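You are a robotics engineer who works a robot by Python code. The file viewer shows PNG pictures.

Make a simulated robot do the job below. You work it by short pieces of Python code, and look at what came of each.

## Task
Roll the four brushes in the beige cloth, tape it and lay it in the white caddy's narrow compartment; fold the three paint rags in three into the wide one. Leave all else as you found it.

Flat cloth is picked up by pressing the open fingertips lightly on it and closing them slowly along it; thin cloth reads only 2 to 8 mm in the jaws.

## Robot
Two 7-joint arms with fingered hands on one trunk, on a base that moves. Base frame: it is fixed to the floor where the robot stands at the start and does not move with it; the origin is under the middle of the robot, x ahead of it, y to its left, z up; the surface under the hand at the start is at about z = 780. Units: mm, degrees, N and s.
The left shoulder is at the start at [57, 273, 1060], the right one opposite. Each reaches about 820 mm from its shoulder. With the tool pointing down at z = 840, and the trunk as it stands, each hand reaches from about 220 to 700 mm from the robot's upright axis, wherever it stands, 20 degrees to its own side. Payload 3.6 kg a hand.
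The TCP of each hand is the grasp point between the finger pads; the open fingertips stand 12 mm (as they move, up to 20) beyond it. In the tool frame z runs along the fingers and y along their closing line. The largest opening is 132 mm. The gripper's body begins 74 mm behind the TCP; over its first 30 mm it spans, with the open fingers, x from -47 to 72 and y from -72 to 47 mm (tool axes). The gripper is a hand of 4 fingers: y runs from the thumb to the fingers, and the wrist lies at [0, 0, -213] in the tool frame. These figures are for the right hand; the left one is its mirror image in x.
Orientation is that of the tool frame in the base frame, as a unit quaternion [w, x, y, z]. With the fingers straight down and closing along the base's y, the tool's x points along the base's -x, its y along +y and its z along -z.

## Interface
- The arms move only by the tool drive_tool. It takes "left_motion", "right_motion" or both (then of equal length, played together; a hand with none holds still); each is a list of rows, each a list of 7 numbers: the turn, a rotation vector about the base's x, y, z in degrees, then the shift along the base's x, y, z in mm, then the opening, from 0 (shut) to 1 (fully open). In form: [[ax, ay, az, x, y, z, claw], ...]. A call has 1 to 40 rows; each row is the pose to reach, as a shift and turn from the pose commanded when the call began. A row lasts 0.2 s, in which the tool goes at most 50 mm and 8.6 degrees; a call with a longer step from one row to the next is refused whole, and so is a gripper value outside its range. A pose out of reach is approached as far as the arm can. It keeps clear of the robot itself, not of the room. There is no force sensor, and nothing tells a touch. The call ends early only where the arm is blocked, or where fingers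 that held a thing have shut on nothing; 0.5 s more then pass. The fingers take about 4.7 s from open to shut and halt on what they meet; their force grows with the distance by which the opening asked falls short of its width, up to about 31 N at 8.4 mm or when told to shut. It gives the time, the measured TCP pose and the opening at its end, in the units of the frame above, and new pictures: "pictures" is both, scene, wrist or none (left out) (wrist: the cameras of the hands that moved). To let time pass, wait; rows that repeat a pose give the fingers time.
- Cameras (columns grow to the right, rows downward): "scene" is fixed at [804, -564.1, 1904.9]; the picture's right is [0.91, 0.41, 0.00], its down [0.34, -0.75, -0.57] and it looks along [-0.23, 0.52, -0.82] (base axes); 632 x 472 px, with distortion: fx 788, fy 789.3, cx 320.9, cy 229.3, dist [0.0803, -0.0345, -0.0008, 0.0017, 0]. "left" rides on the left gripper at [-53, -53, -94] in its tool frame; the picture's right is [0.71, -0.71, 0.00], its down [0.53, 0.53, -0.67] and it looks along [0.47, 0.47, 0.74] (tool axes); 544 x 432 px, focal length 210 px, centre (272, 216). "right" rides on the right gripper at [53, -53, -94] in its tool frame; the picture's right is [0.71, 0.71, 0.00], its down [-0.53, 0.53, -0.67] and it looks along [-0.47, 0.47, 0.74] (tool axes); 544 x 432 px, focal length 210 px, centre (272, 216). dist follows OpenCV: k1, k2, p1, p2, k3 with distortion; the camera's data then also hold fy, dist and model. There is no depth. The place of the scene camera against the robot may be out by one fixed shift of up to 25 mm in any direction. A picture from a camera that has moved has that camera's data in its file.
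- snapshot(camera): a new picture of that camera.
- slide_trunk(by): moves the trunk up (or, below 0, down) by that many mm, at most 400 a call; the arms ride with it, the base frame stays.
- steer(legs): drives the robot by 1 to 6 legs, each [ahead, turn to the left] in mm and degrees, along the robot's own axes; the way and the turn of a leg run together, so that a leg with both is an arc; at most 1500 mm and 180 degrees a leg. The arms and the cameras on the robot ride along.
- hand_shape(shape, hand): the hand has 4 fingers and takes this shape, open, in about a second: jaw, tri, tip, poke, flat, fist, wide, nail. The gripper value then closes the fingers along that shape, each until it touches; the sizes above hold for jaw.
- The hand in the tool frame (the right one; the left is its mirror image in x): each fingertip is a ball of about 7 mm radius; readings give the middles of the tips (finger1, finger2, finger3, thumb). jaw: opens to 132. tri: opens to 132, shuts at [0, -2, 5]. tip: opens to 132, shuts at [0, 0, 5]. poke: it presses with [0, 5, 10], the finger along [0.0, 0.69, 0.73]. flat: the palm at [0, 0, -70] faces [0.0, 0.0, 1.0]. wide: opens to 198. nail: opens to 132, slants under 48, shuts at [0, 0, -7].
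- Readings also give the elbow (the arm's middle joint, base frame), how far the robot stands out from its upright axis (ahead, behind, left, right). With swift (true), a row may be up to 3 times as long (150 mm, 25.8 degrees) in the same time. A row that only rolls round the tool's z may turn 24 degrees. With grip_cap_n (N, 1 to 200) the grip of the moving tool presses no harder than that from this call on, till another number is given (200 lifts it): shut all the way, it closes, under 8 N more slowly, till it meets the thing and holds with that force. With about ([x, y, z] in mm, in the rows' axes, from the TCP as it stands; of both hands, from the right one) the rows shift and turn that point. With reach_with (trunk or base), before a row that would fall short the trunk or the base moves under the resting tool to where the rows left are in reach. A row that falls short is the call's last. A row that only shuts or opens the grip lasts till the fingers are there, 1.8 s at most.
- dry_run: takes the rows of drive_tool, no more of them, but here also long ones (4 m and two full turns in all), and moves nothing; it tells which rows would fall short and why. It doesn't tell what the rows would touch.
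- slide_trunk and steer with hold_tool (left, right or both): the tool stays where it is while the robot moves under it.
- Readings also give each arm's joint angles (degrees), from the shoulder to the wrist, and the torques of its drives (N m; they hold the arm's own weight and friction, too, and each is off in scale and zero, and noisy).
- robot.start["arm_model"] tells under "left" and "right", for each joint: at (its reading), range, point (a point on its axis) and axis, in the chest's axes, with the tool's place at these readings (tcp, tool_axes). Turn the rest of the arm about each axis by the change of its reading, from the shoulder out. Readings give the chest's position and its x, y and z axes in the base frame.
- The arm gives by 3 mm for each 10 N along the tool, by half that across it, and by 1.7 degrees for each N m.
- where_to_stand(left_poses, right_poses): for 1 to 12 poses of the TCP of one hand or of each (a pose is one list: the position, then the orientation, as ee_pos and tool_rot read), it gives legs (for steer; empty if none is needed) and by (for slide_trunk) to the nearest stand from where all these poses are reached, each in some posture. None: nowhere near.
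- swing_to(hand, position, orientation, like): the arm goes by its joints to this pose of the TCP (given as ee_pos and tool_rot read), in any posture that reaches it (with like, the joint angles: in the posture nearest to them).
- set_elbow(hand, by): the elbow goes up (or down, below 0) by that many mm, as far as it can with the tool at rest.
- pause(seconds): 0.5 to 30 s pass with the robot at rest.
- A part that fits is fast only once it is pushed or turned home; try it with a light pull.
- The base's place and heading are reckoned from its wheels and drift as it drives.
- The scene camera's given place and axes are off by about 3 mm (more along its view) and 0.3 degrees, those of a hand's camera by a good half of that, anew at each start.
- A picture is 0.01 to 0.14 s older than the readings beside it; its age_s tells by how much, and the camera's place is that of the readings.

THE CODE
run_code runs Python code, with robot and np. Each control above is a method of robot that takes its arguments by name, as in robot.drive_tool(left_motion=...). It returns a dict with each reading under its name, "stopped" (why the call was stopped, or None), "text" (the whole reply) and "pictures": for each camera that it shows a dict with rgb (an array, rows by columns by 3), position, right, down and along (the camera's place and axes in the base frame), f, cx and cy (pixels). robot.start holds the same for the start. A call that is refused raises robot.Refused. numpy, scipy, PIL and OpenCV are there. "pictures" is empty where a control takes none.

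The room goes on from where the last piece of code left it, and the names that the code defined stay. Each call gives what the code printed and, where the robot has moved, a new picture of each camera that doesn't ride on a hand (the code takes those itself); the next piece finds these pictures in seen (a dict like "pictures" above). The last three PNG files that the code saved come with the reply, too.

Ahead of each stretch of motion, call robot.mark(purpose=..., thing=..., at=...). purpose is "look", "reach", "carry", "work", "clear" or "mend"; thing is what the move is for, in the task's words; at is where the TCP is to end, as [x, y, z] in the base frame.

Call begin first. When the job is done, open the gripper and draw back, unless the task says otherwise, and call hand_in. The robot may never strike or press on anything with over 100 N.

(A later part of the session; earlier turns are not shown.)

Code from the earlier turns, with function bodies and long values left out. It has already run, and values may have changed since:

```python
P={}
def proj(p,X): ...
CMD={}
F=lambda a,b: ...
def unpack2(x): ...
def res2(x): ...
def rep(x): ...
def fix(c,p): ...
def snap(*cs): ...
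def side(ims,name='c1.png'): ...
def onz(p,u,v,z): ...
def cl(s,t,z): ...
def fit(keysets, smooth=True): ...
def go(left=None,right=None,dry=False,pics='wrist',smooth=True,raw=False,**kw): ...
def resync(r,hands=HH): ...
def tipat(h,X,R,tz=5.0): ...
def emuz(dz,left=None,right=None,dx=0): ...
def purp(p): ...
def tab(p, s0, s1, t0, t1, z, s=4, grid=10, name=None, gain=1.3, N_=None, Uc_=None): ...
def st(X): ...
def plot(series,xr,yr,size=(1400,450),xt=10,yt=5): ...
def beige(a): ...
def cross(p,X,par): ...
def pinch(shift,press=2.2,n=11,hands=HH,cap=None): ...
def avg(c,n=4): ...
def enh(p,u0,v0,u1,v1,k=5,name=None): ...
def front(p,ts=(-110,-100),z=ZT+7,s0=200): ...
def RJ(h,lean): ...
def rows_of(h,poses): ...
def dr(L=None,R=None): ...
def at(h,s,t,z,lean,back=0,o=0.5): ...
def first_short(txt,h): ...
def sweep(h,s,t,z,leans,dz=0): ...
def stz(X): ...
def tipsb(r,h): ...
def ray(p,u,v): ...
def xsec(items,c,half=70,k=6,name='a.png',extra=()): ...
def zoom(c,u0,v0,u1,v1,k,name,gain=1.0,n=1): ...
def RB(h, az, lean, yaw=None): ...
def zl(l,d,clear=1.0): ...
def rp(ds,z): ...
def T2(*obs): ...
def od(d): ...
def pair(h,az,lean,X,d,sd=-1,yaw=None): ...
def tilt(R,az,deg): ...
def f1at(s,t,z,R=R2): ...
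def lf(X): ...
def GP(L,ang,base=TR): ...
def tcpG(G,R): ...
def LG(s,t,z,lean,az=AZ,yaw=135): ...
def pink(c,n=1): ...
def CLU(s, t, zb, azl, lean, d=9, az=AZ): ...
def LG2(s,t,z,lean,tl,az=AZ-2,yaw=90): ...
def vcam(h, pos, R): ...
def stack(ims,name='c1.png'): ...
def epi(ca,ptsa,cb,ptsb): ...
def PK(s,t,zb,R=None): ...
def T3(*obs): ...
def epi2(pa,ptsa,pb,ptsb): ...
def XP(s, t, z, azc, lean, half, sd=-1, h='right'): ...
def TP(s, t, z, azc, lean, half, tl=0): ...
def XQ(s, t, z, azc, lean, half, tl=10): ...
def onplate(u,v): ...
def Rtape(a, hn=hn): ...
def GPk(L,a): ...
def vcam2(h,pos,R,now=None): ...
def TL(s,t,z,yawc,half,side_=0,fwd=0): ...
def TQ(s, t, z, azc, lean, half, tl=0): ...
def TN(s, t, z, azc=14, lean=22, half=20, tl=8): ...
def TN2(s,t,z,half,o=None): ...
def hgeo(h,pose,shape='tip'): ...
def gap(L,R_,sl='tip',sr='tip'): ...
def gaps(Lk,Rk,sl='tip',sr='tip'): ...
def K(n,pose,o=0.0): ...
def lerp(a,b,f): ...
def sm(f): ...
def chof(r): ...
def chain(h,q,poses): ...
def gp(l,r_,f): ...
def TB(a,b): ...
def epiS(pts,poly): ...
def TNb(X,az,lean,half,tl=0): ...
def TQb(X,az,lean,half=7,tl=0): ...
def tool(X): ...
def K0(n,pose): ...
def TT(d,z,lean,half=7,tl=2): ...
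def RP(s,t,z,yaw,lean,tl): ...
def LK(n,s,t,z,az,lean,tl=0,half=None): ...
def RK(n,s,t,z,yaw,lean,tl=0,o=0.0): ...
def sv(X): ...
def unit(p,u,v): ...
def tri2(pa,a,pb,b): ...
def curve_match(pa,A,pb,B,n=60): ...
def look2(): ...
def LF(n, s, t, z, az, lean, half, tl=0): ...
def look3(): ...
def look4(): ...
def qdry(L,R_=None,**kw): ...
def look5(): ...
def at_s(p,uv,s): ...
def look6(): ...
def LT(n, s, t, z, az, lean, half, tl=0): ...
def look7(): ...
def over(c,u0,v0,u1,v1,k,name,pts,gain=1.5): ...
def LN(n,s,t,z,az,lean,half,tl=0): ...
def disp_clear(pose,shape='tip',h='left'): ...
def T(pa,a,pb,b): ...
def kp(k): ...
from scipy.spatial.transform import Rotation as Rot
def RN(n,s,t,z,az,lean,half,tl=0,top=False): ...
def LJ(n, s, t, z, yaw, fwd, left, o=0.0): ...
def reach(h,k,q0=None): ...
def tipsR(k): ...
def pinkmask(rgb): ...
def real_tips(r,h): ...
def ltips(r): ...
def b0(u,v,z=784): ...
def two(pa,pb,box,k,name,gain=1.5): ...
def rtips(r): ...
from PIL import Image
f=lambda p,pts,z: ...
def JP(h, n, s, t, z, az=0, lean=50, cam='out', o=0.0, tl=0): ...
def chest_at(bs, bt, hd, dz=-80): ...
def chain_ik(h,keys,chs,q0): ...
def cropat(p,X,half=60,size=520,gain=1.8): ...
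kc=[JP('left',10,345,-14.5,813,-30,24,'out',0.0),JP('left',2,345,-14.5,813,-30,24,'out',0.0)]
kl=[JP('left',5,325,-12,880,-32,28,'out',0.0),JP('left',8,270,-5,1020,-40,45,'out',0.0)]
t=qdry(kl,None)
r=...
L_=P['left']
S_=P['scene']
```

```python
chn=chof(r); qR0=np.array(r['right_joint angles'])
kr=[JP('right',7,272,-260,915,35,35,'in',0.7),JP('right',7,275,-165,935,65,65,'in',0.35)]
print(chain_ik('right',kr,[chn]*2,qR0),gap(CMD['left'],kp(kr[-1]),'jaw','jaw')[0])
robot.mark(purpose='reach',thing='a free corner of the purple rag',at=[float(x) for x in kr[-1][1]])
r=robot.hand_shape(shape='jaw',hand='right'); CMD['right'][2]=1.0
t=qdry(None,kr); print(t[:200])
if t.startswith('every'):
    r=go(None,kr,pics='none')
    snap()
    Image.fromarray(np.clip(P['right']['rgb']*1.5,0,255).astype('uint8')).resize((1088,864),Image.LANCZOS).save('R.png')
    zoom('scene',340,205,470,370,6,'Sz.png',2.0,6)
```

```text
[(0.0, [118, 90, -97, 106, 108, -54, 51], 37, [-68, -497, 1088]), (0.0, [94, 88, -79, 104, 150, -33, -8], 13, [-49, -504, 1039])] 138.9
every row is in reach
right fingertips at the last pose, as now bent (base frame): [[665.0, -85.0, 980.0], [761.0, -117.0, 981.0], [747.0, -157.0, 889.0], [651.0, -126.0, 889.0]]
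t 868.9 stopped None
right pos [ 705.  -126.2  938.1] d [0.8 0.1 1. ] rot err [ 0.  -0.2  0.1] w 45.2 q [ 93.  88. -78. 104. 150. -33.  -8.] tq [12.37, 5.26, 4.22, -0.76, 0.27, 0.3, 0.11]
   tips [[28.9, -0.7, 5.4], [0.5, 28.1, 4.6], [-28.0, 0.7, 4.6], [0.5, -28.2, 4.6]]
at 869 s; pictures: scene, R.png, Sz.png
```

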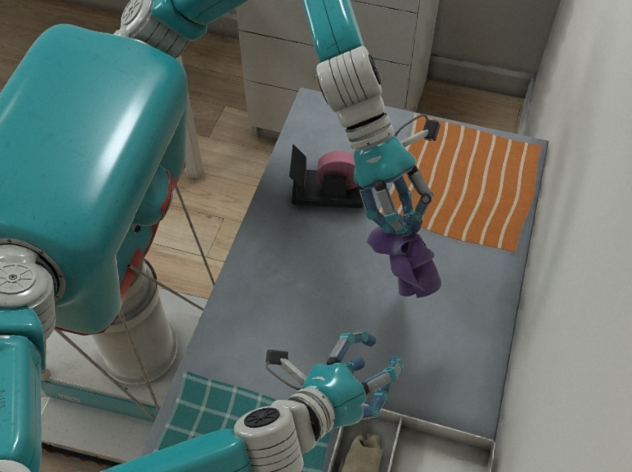

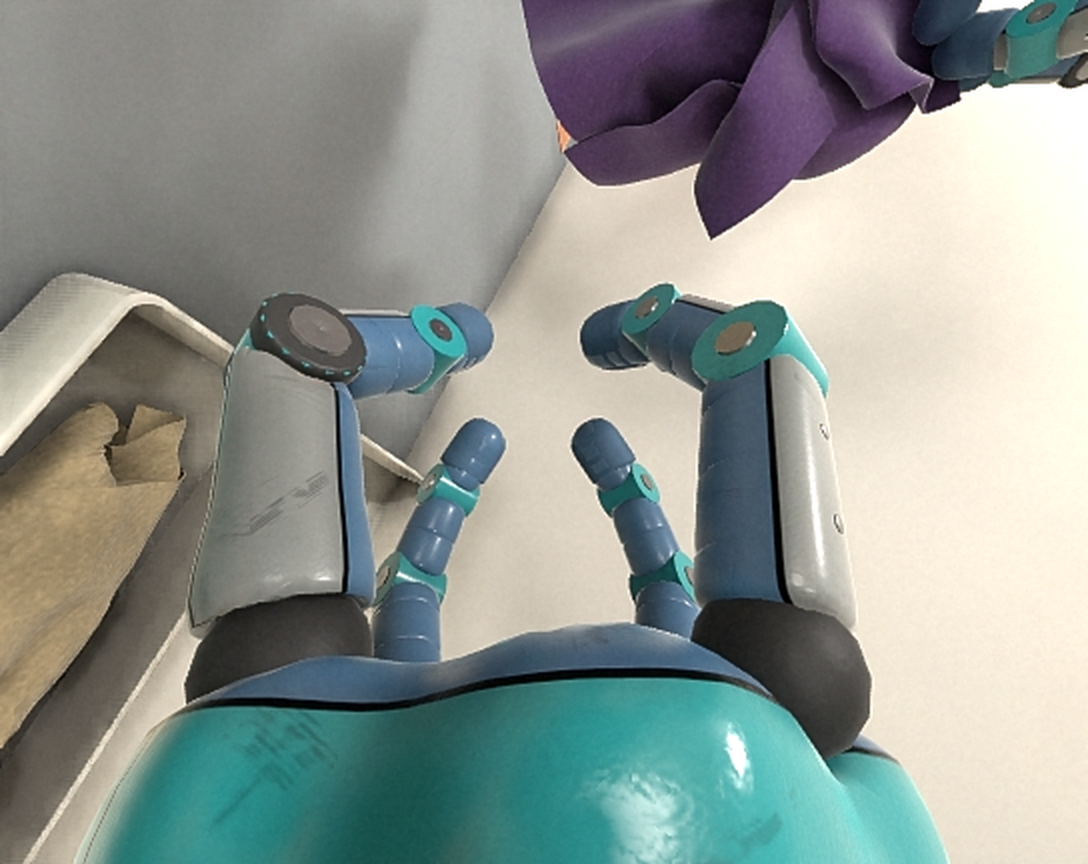

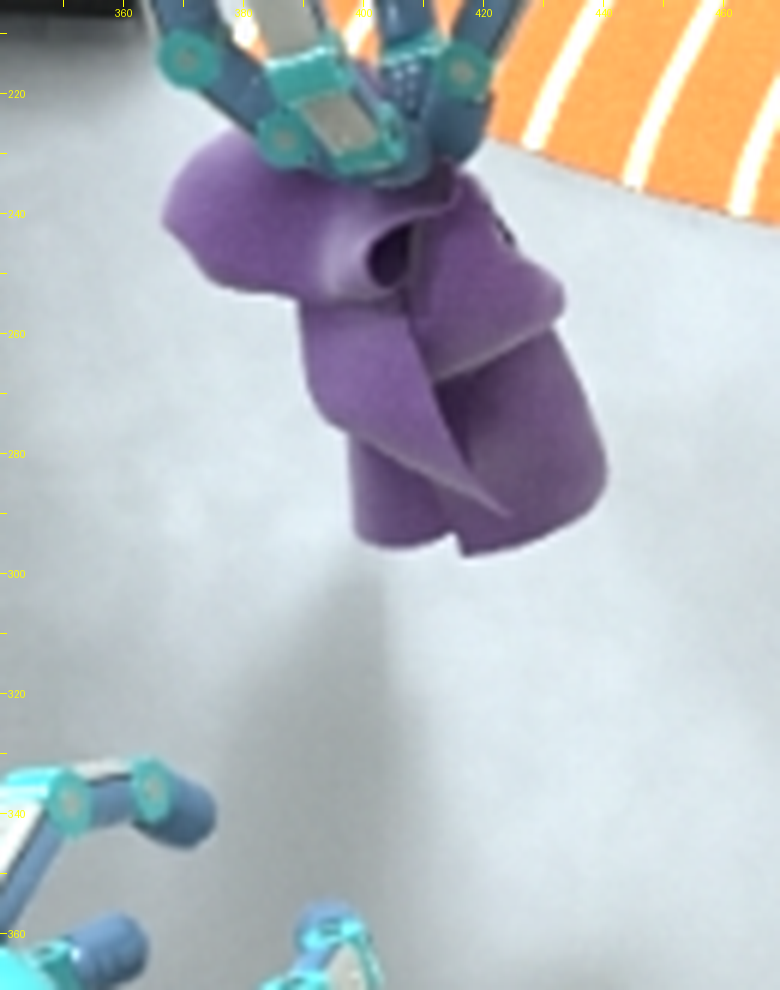

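```python
R_=P['right'];S_=P['scene']
zoom('right',250,0,490,140,5,'Rz.png',2.0,6)
C=T(R_,(356,119.5),S_,(424.5,290.7)); print('corner',C)
def onpoly(pts,n=80):
    pts=np.array(pts,float); d=np.r_[0,np.cumsum(np.linalg.norm(np.diff(pts,axis=0),axis=1))]; u=np.linspace(0,d[-1],n)
    return np.c_[np.interp(u,d,pts[:,0]),np.interp(u,d,pts[:,1])]
def match(pa,a,pb,poly): return min((T(pa,a,pb,tuple(b)) for b in onpoly(poly)),key=lambda x:x[1])
lo=[(424.5,290.7),(415,285),(406,280.5),(397,276.5),(392,272),(390,262)]
up=[(424.5,290.7),(419,284),(415,277),(411,267),(407.5,256)]
for a in ((350,105),(347.5,92),(352,75),(362,55)): print('lo',a,match(R_,a,S_,lo))
for a in ((372,109),(395,90),(418,68)): print('up',a,match(R_,a,S_,up))
```

```text
corner (array([315.5, -55.2, 961.4]), np.float64(1.5))
lo (350, 105) (array([307. , -48.1, 953.7]), np.float64(0.1))
lo (347.5, 92) (array([299.4, -42.9, 949.1]), np.float64(0.3))
lo (352, 75) (array([286.3, -40.6, 950.3]), np.float64(0.2))
lo (362, 55) (array([272.2, -40. , 954.9]), np.float64(0.2))
up (372, 109) (array([305.1, -52.1, 972.1]), np.float64(0.1))
up (395, 90) (array([293.7, -43.3, 984.3]), np.float64(0.1))
up (418, 68) (array([283.9, -31.8, 994.6]), np.float64(0.1))
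at 869 s; pictures: Rz.png
```

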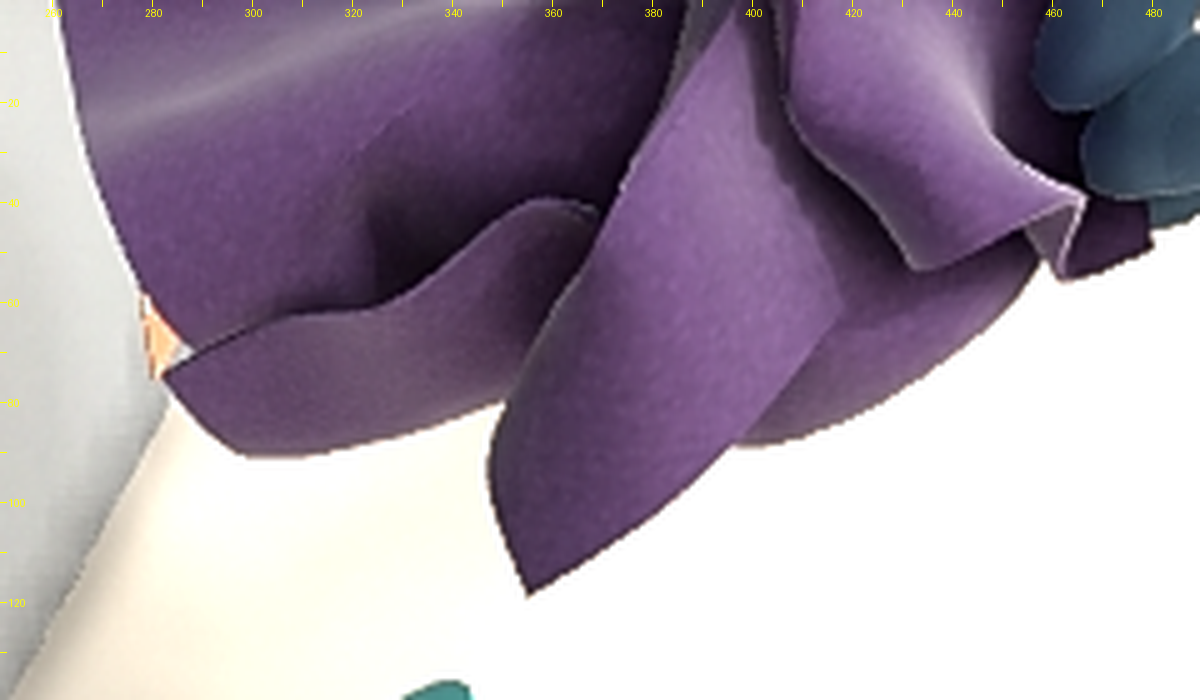

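```python
chn=chof(r); qR0=np.array(r['right_joint angles']); qL0=np.array(r['left_joint angles'])
kl=[JP('left',12,235,25,1020,-95,45,'out',0.0)]
Rz=Rot.from_euler('z',-55,degrees=True)
def mv(x): 
    d=Rz.apply(np.array(x,float)-[270,-5,1020]); return np.round(d+[235,25,1020],1)
print(mv((315.5,-55.2,961.4)),mv((293.7,-43.3,984.3)),mv((299.4,-42.9,949.1)))
kr=[JP('right',12,222,-105,985,92,58,'bot',0.3)]
kg=JP('right',12,220,-28,964,92,58,'bot',0.2)
print(chain_ik('left',kl,[chn],qL0),chain_ik('right',kr+[kg,JP('right',1,200,-100,1150,80,45,'bot')],[chn]*3,qR0))
print(gap(kp(kl[0]),kp(kr[0]),'jaw','jaw')[0],gap(kp(kl[0]),kp(kg),'jaw','jaw')[0])
t=qdry(kl,kr+[kg]); print(t[:300])
```

```text
[220.  -41.1 961.4] [217.2 -16.4 984.3] [220.8 -20.8 949.1]
[(0.0, [116, 39, -72, 62, -42, 74, -2], 40, [44, 364, 1088])] [(0.0, [88, 72, -54, 92, 141, -67, -95], 22, [13, -462, 1013]), (0.1, [91, 64, -58, 94, 135, -58, -88], 28, [44, -426, 1008]), (0.0, [120, 68, -60, 77, 133, -86, -69], 29, [9, -408, 1124])]
103.1 43.2
every row is in reach
left fingertips at the last pose, as now bent (base frame): [[651.0, 69.0, 1017.0], [638.0, 69.0, 1017.0], [640.0, 61.0, 1026.0], [652.0, 60.0, 1026.0]]
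right fingertips at the last pose, as now bent (base frame): [[617.0, -5.0, 947.0], [614.0, 16.0, 982.0], [655.0, 23.0, 982.0
at 869 s; pictures: scene
```

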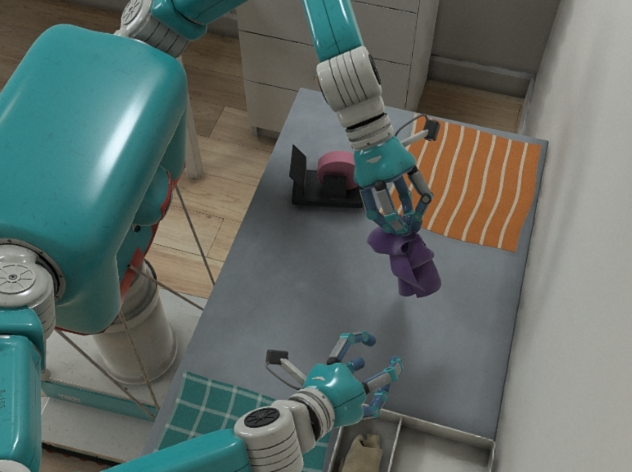

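```python
kr=[JP('right',12,222,-100,992,92,58,'bot',0.3)]
robot.mark(purpose='reach',thing='a free corner of the purple rag',at=[float(x) for x in kg[1]])
r=go(kl,kr,pics='none')
robot.pause(seconds=1.0)
snap()
Image.fromarray(np.clip(P['right']['rgb']*1.5,0,255).astype('uint8')).resize((1088,864),Image.LANCZOS).save('R.png')
zoom('scene',310,190,440,340,7,'Sz.png',2.0,6)
zoom('left',60,60,400,300,3,'Lz.png',1.5,2)
```

```text
t 872.7 stopped None
left pos [ 644.9   65.9 1022.5] d [ 0.2  0.  -1. ] rot err [-0.2  0.1 -0.2] w 16.0 q [116.  39. -71.  62. -42.  75.  -1.] tq [15.52, 4.54, 4.77, -1.1, 0.37, -0.41, 0.17]
   tips [[-9.2, -0.5, 1.8], [-0.2, 8.9, 2.3], [6.3, 1.0, 0.4], [-0.1, -10.0, 2.9]]
right pos [647.3 -67.1 994.6] d [ 0.9  0.4 -0. ] rot err [-0.  -0.1  0.1] w 39.4 q [ 86.  70. -47.  91. 137. -69. -91.] tq [15.57, 6.01, 3.8, -0.32, 0.3, 0.27, 0.06]
   tips [[27.3, 0.0, 4.6], [-0.2, 26.1, 5.1], [-26.3, -0.6, 4.8], [-0.1, -26.3, 5.1]]
at 874 s; pictures: scene, R.png, Sz.png, Lz.png
```

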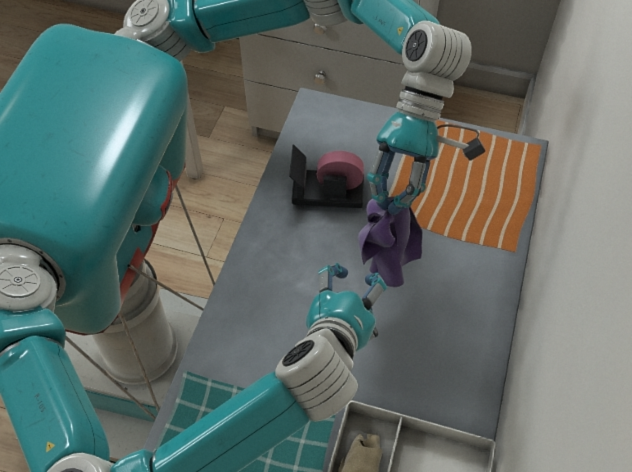

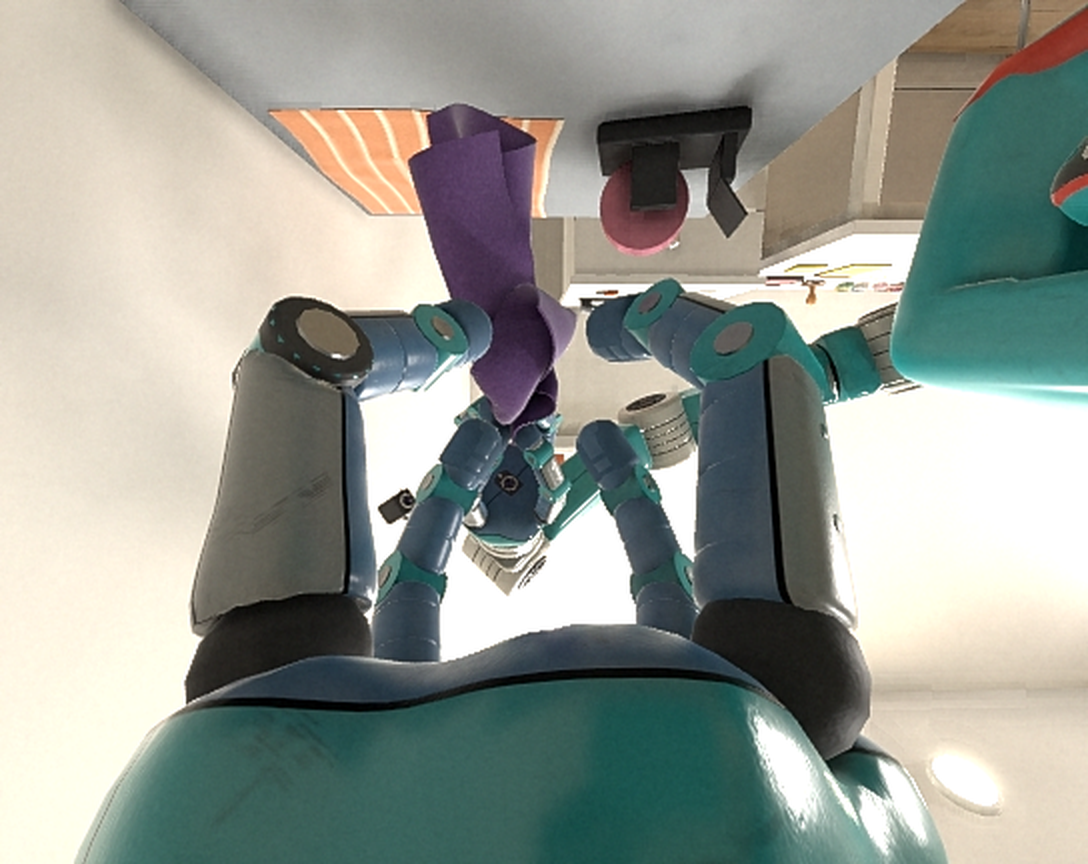

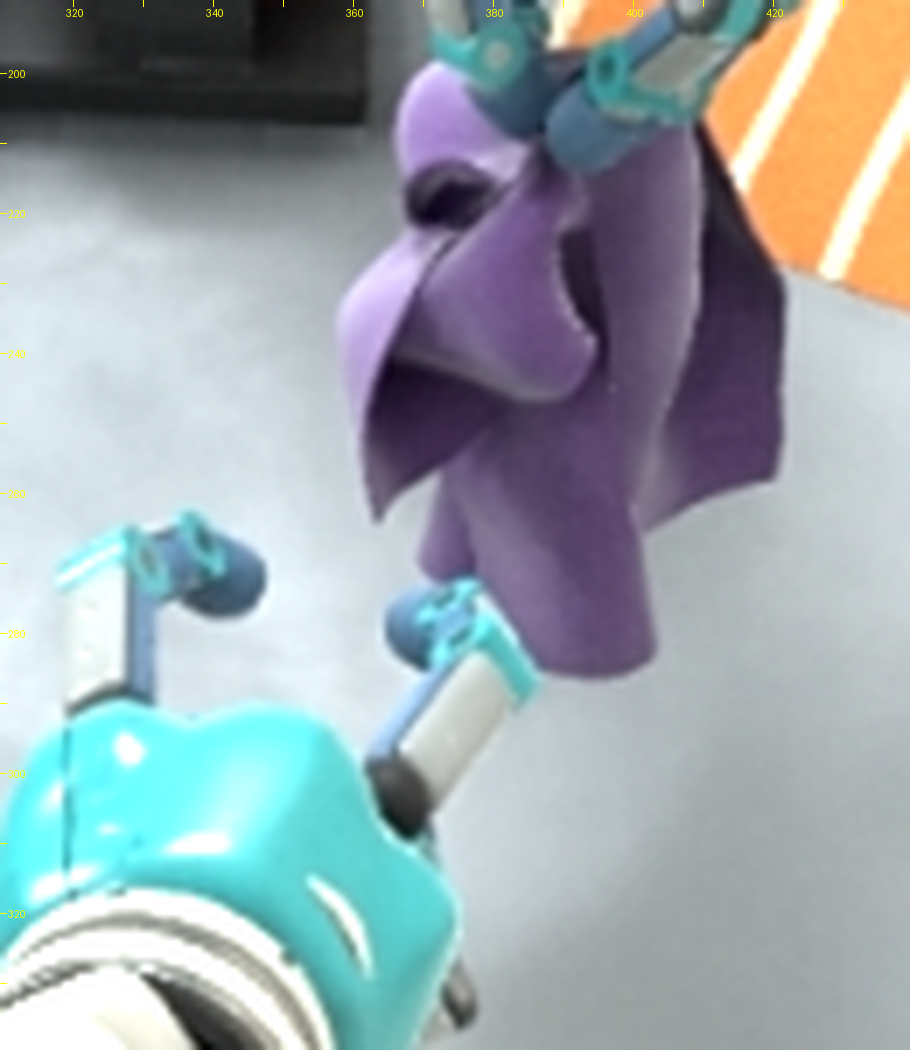

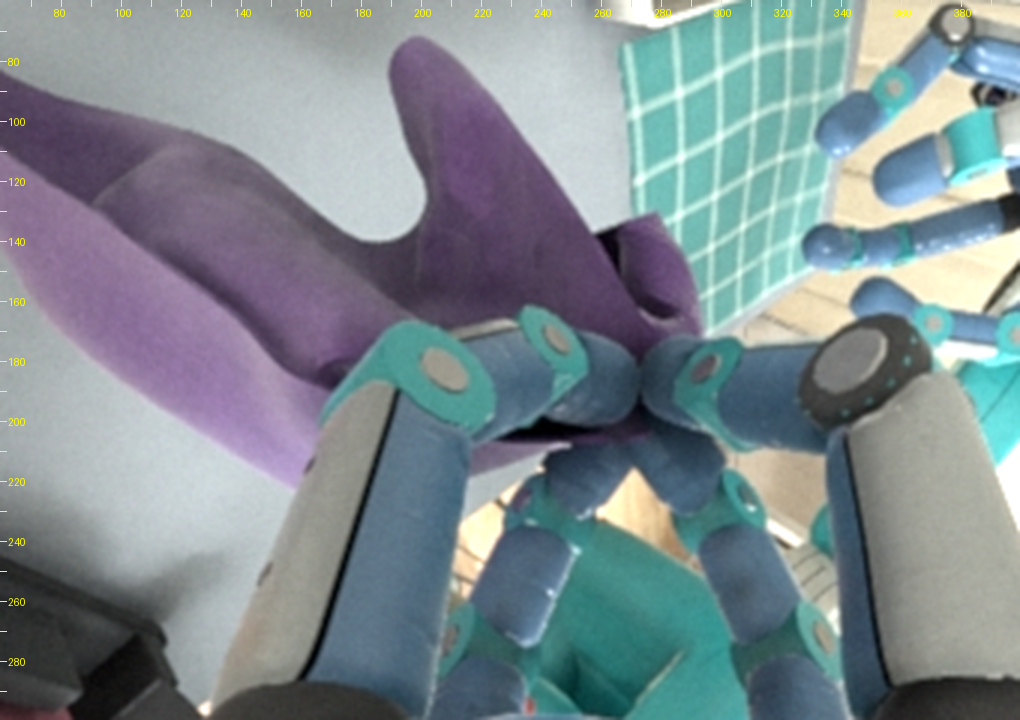

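```python
R_=P['right'];S_=P['scene'];L_=P['left']
zoom('right',220,110,320,230,8,'Rz.png',2.4,8)
print([T(R_,a,S_,(363.3,264)) for a in ((270,152),(267,150),(272,156),(268,146),(274,160))])
print(T(L_,(262,137),S_,(363.3,264)),T(L_,(265,136),S_,(363.3,264)))
X=cl(220,-41,961); print(proj(R_,X),proj(S_,X),proj(L_,X))
```

```text
[(array([223.4, -38.6, 960.7]), np.float64(0.4)), (array([224.6, -37.7, 959.1]), np.float64(2.3)), (array([222.8, -40.6, 964. ]), np.float64(2.4)), (array([223.9, -35.5, 955.5]), np.float64(1.8)), (array([222.2, -42.7, 967.4]), np.float64(4.4))]
(array([225.8, -32.9, 948.3]), np.float64(7.9)) (array([226.4, -34.5, 950.7]), np.float64(8.6))
[273.91754964 152.04014513] [360.42942971 264.59742241] [278.49296847 148.11252308]
at 874 s; pictures: Rz.png
```

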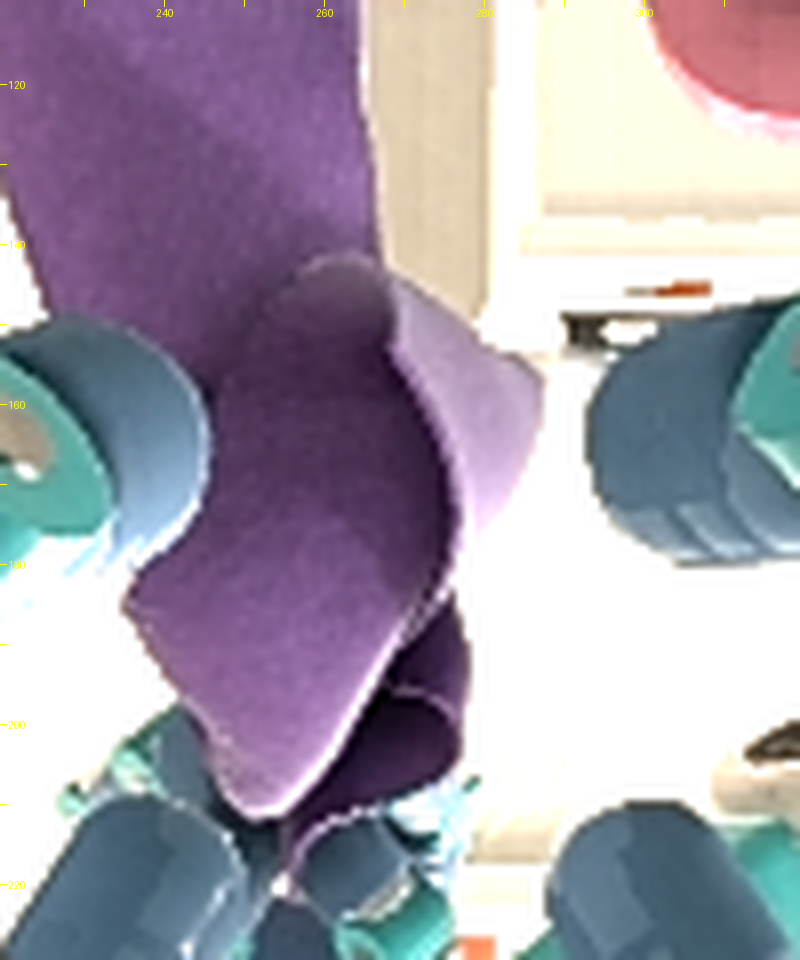

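```python
kr=[JP('right',4,222,-52,980,92,58,'bot',0.17),JP('right',4,221.5,-21,963,92,58,'bot',0.15)]
t=qdry(None,kr); print(t[:100])
if t.startswith('every'):
    r=go(None,kr,pics='none')
    print([np.round(sv(x),1) for x in rtips(r)])
    snap()
    zoom('right',180,110,360,270,5,'Rz.png',2.2,4)
    zoom('scene',310,190,440,340,7,'Sz.png',2.0,6)
```

```text
every row is in reach
right fingertips at the last pose, as now bent (base frame): [[619.0, 3.0, 947
t 875.8 stopped None
right pos [637.3  11.3 966.1] d [0.2 0.4 0.5] rot err [0.1 0.  0. ] w 21.1 q [ 88.  61. -52.  94. 130. -60. -85.] tq [15.41, 6.25, 3.77, 0.25, 0.19, 0.42, 0.05]
   tips [[16.1, 0.2, 5.4], [0.2, 16.8, 4.6], [-15.8, 0.4, 5.2], [-0.4, -18.1, 4.8]]
[array([210.4, -26.7, 953.7]), array([209.5, -15.2, 973.6]), array([232.4, -14. , 973.1]), array([235.1, -27. , 952.9])]
at 876 s; pictures: scene, Rz.png, Sz.png
```

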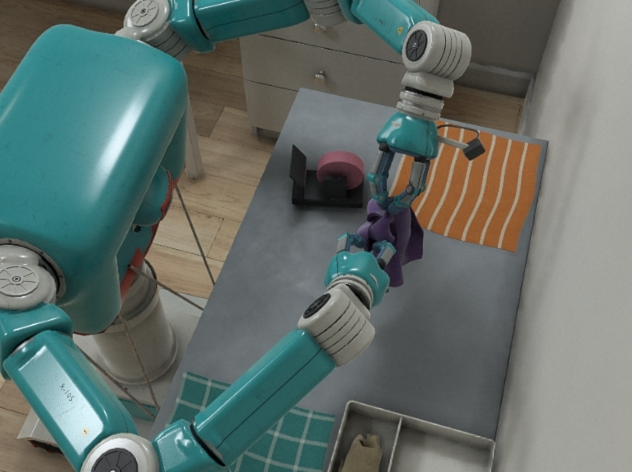

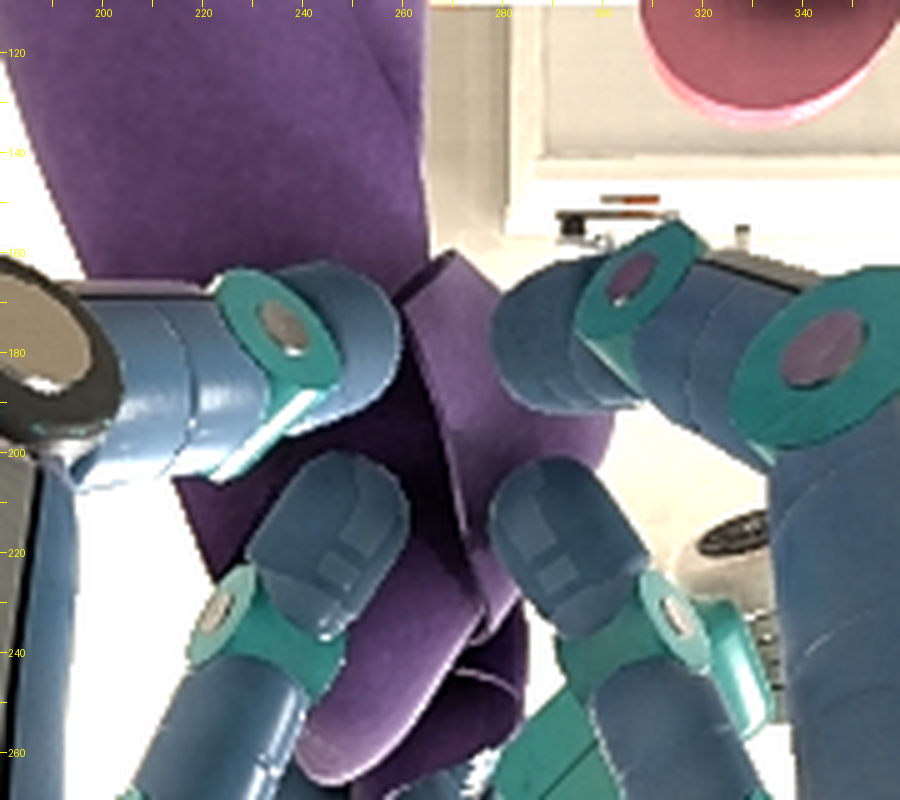

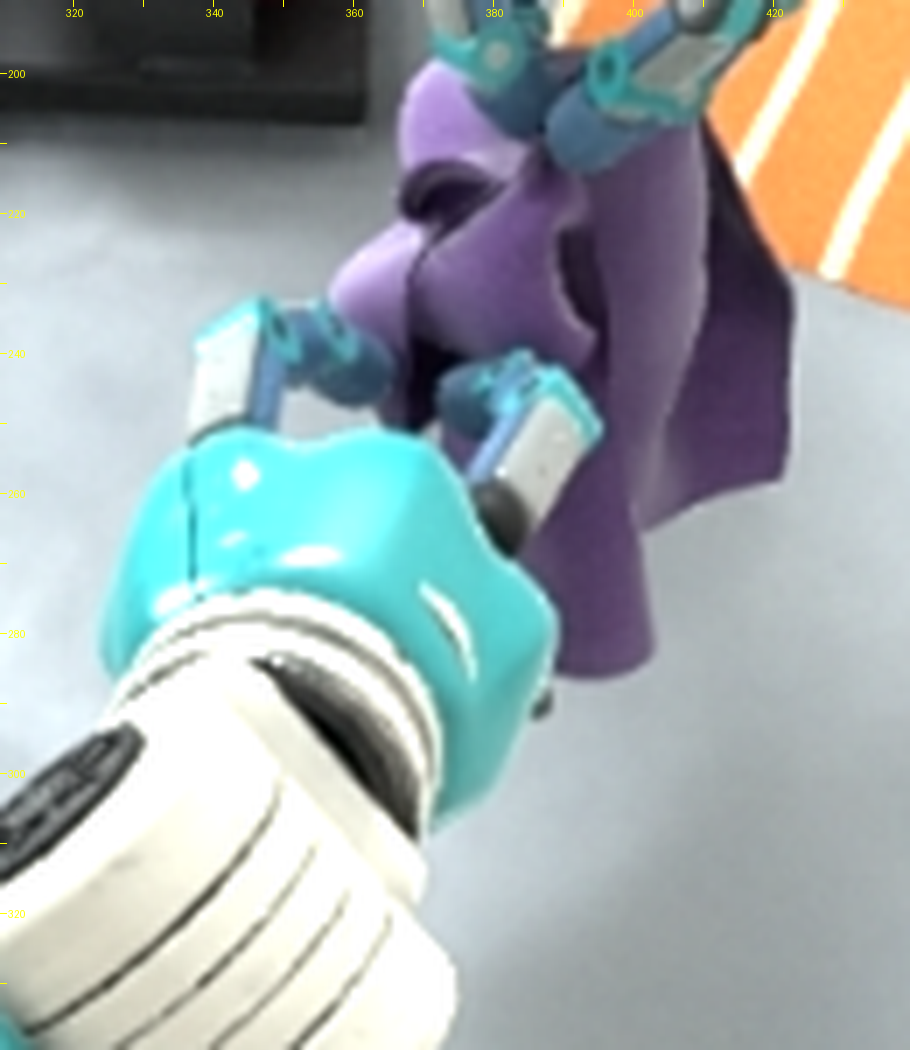

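```python
print(proj(P['right'],cl(223.6,-38.6,961)),proj(P['right'],cl(218,-20,980)),proj(P['right'],cl(225,-20,949)))
kr=[JP('right',5,222,-19.5,962.5,92,58,'bot',0.0),JP('right',2,222,-19.5,962.5,92,58,'bot',0.0)]
r=go(None,kr,pics='none',grip_cap_n=15)
snap()
zoom('right',180,110,360,270,5,'Rz.png',2.2,4)
zoom('left',200,80,360,220,5,'Lz.png',1.6,4)
```

```text
[272.22533836 194.58703942] [280.57488999 223.69156126] [268.45472913 171.1319916 ]
t 878.3 stopped None
right pos [637.4  12.6 965.3] d [-0.   0.1  0.2] rot err [0.1 0.  0. ] w 16.4 q [ 88.  61. -52.  94. 130. -60. -85.] tq [16.06, 5.17, 4.14, -0.22, 0.24, 0.31, 0.0]
   tips [[5.5, -0.3, 1.4], [-0.4, 9.3, 1.9], [-7.2, -0.3, 2.6], [-0.3, -8.4, 2.4]]
at 880 s; pictures: scene, Rz.png, Lz.png
```

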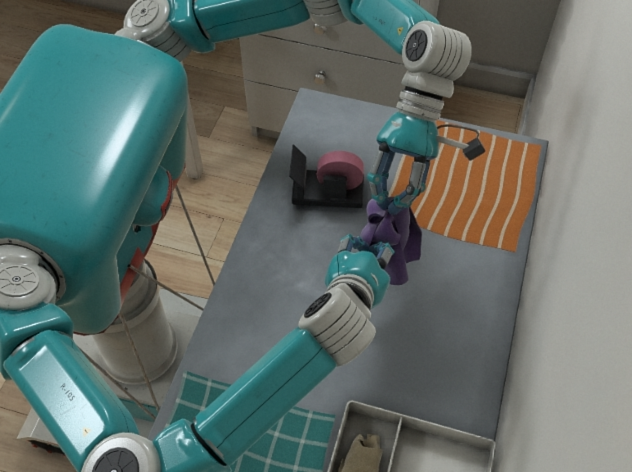

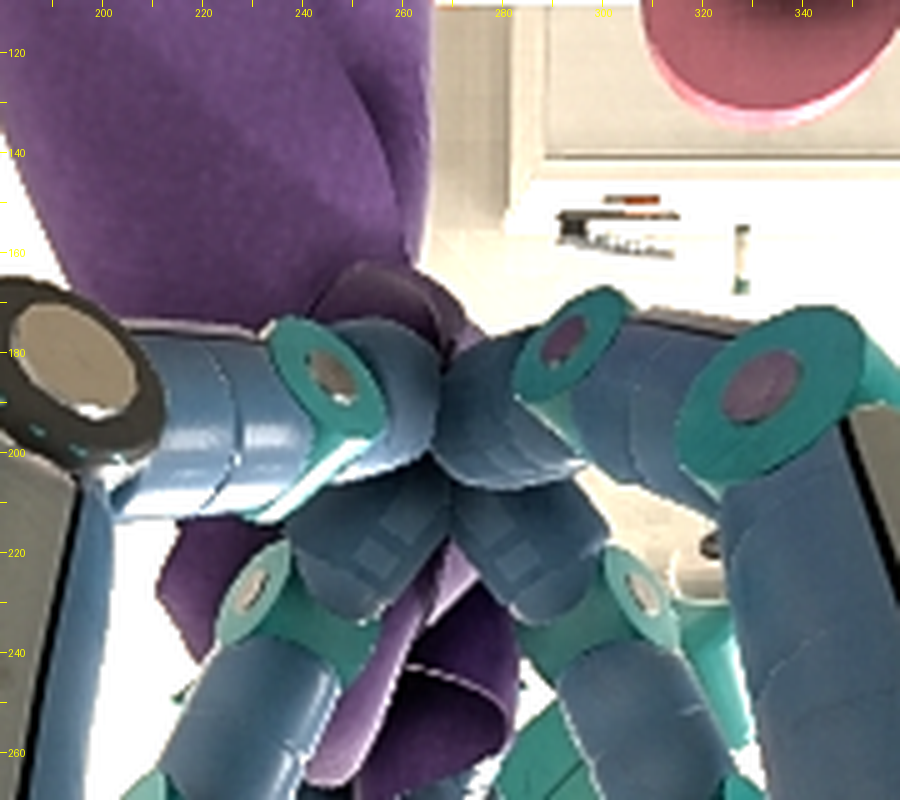

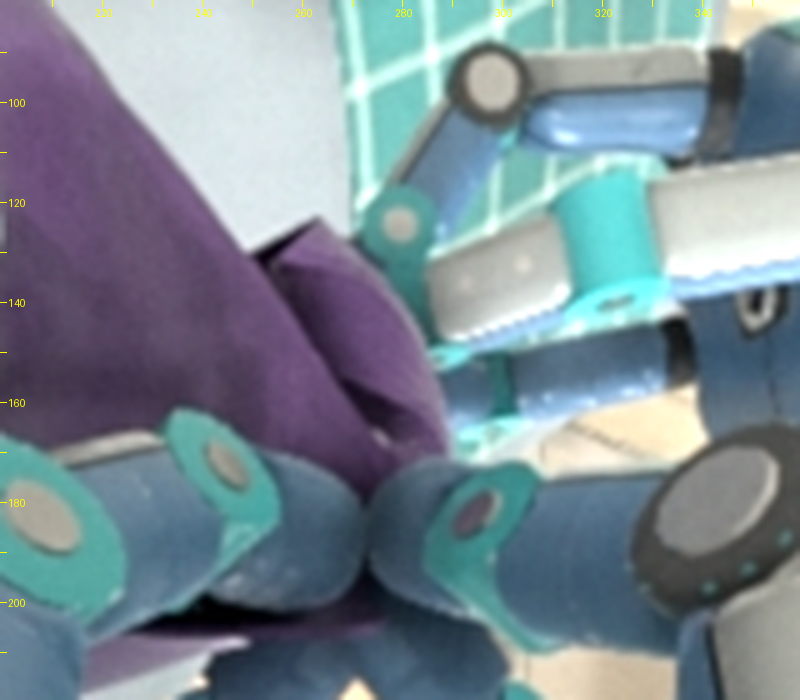

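```python
kr=[JP('right',4,218,-46,985,92,56,'bot',0.0)]
robot.mark(purpose='work',thing='shake out the purple rag',at=[float(x) for x in kr[-1][1]])
r=go(None,kr,pics='none')
snap()
zoom('right',180,110,360,270,5,'Rz.png',2.2,4)
zoom('left',180,80,380,220,5,'Lz.png',1.6,4)
zoom('scene',310,190,440,340,7,'Sz.png',2.0,6)
```

```text
t 881.1 stopped None
right pos [637. -14. 988.] d [0.6 0.2 0.2] rot err [-0.1 -0.3 -0. ] w 16.4 q [ 90.  64. -50.  93. 131. -65. -84.] tq [16.11, 6.34, 4.12, -0.26, 0.29, 0.24, 0.1]
   tips [[5.5, -0.3, 1.4], [-0.4, 9.3, 1.9], [-7.2, -0.3, 2.6], [-0.3, -8.4, 2.4]]
at 883 s; pictures: scene, Rz.png, Lz.png, Sz.png
```

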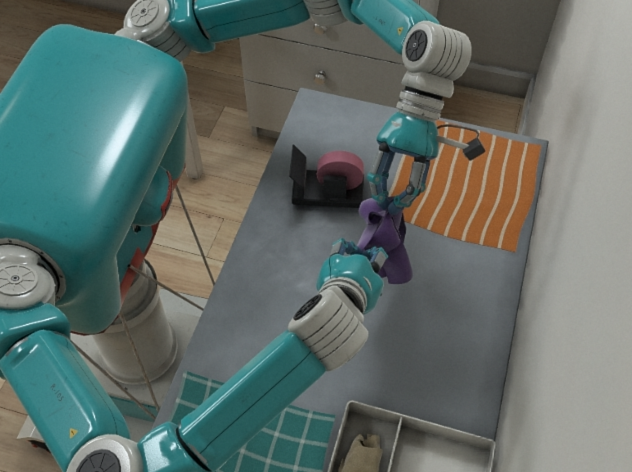

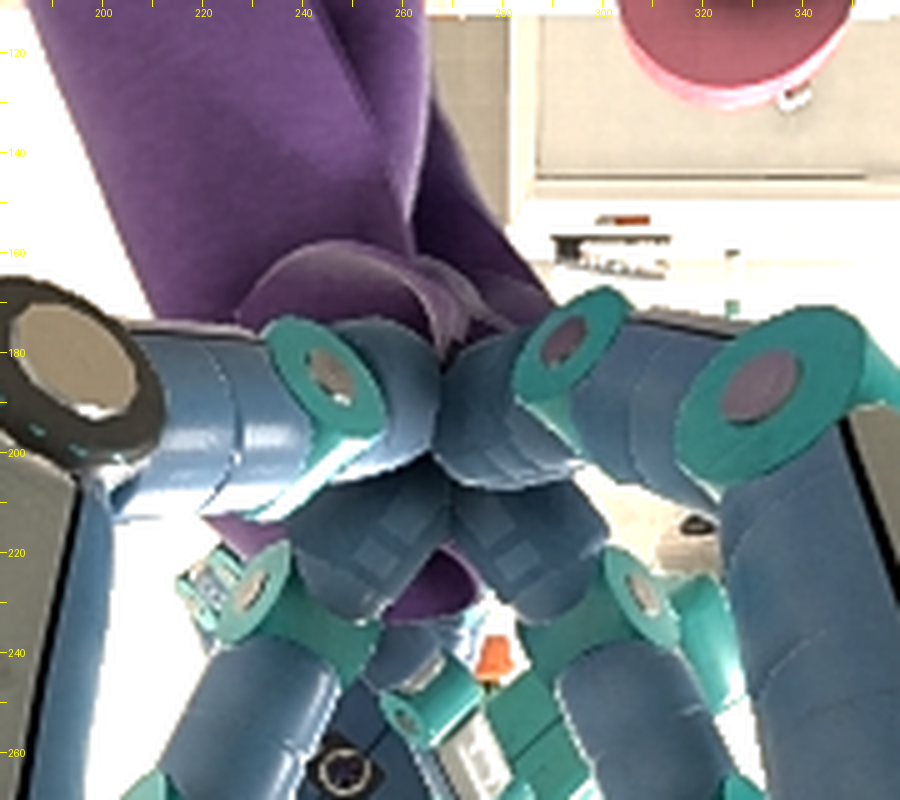

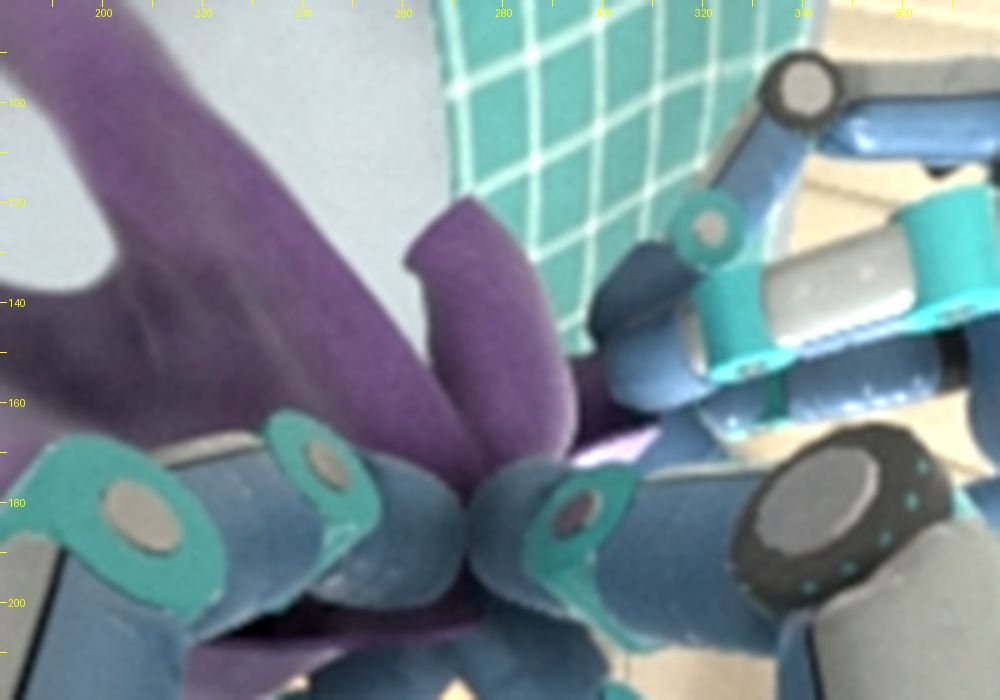

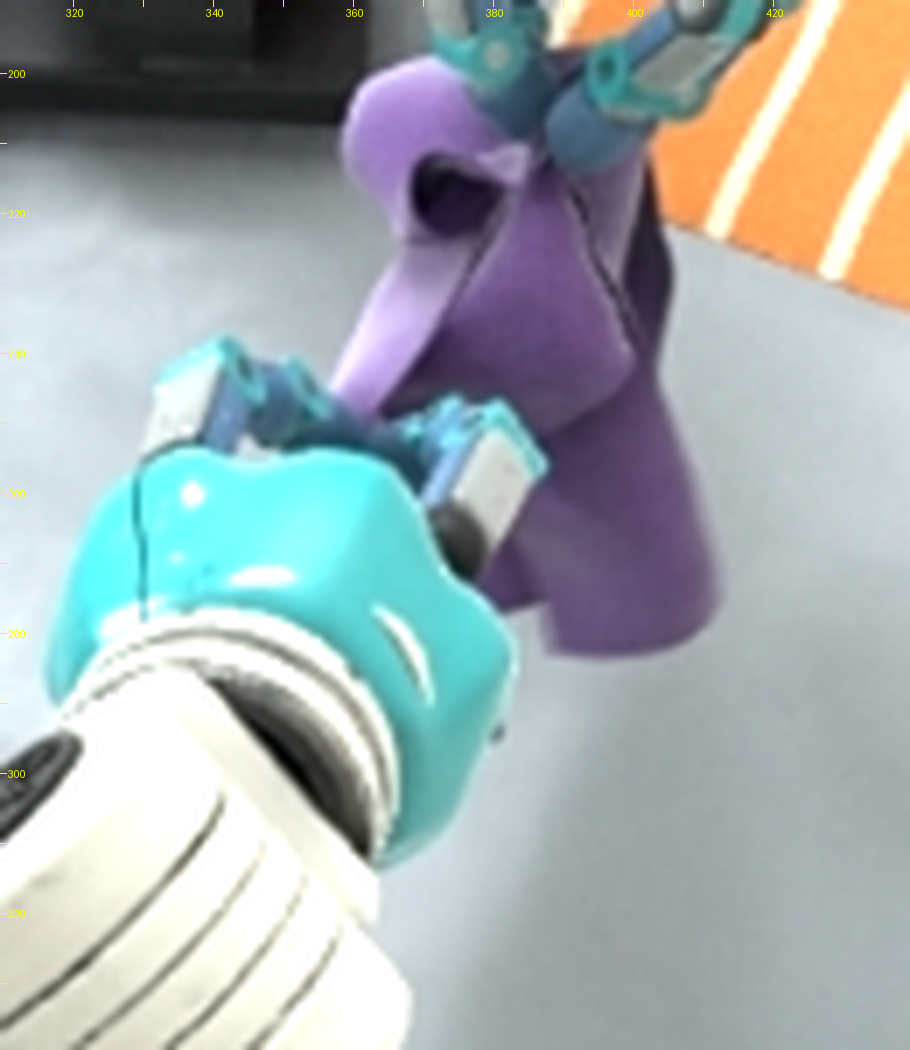

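```python
kl=[JP('left',5,235,22,1018,-95,45,'out',0.35),JP('left',4,236,70,1050,-92,48,'out',0.45),JP('left',8,215,150,985,-80,62,'out',0.35)]
kr=[JP('right',5,218,-42,990,92,56,'bot',0.0),JP('right',4,216,-52,1015,92,54,'bot',0.0),JP('right',8,205,-60,1150,88,42,'bot',0.0)]
print([disp_clear(kp(k),'jaw') for k in kl])
t=qdry(kl,kr); print(t[:100])
if t.startswith('every'):
    robot.mark(purpose='work',thing='shake out the purple rag',at=[float(x) for x in kr[-1][1]])
    r=go(kl,kr,pics='none')
    robot.pause(seconds=1.5)
    snap()
    Image.fromarray(np.clip(P['right']['rgb']*1.5,0,255).astype('uint8')).resize((1088,864),Image.LANCZOS).save('R.png')
    Image.fromarray(np.clip(P['left']['rgb']*1.3,0,255).astype('uint8')).resize((1088,864),Image.LANCZOS).save('L.png')
    zoom('scene',280,160,450,360,5,'Sz.png',2.0,6)
```

```text
[(np.float64(154.1), np.float64(212.2)), (np.float64(159.8), np.float64(239.9)), (np.float64(80.6), np.float64(175.2))]
every row is in reach
left fingertips at the last pose, as now bent (base frame): [[616.0, 191.0, 98
t 890.0 stopped None
left pos [609.9 188.9 986.5] d [ 0.2  0.3 -0.8] rot err [ 0.2 -0.   0. ] w 46.0 q [ 97.  70. -66.  98. -38.  49.   1.] tq [13.38, 2.78, 5.28, -1.47, 0.45, -0.34, 0.12]
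   tips [[-30.1, -0.4, 4.6], [-0.5, 29.5, 5.5], [30.4, -0.3, 4.3], [-0.3, -30.4, 5.4]]
right pos [ 625.   -27.6 1153.9] d [0.3 1.2 0.2] rot err [-0.1 -0.1 -0.2] w 16.4 q [120.  56. -55.  67. 129. -94. -73.] tq [15.71, 3.41, 2.82, -0.12, 0.15, 0.36, 0.03]
   tips [[5.5, -0.3, 1.4], [-0.4, 9.3, 1.9], [-7.2, -0.3, 2.6], [-0.3, -8.4, 2.4]]
at 893 s; pictures: scene, R.png, L.png, Sz.png
```

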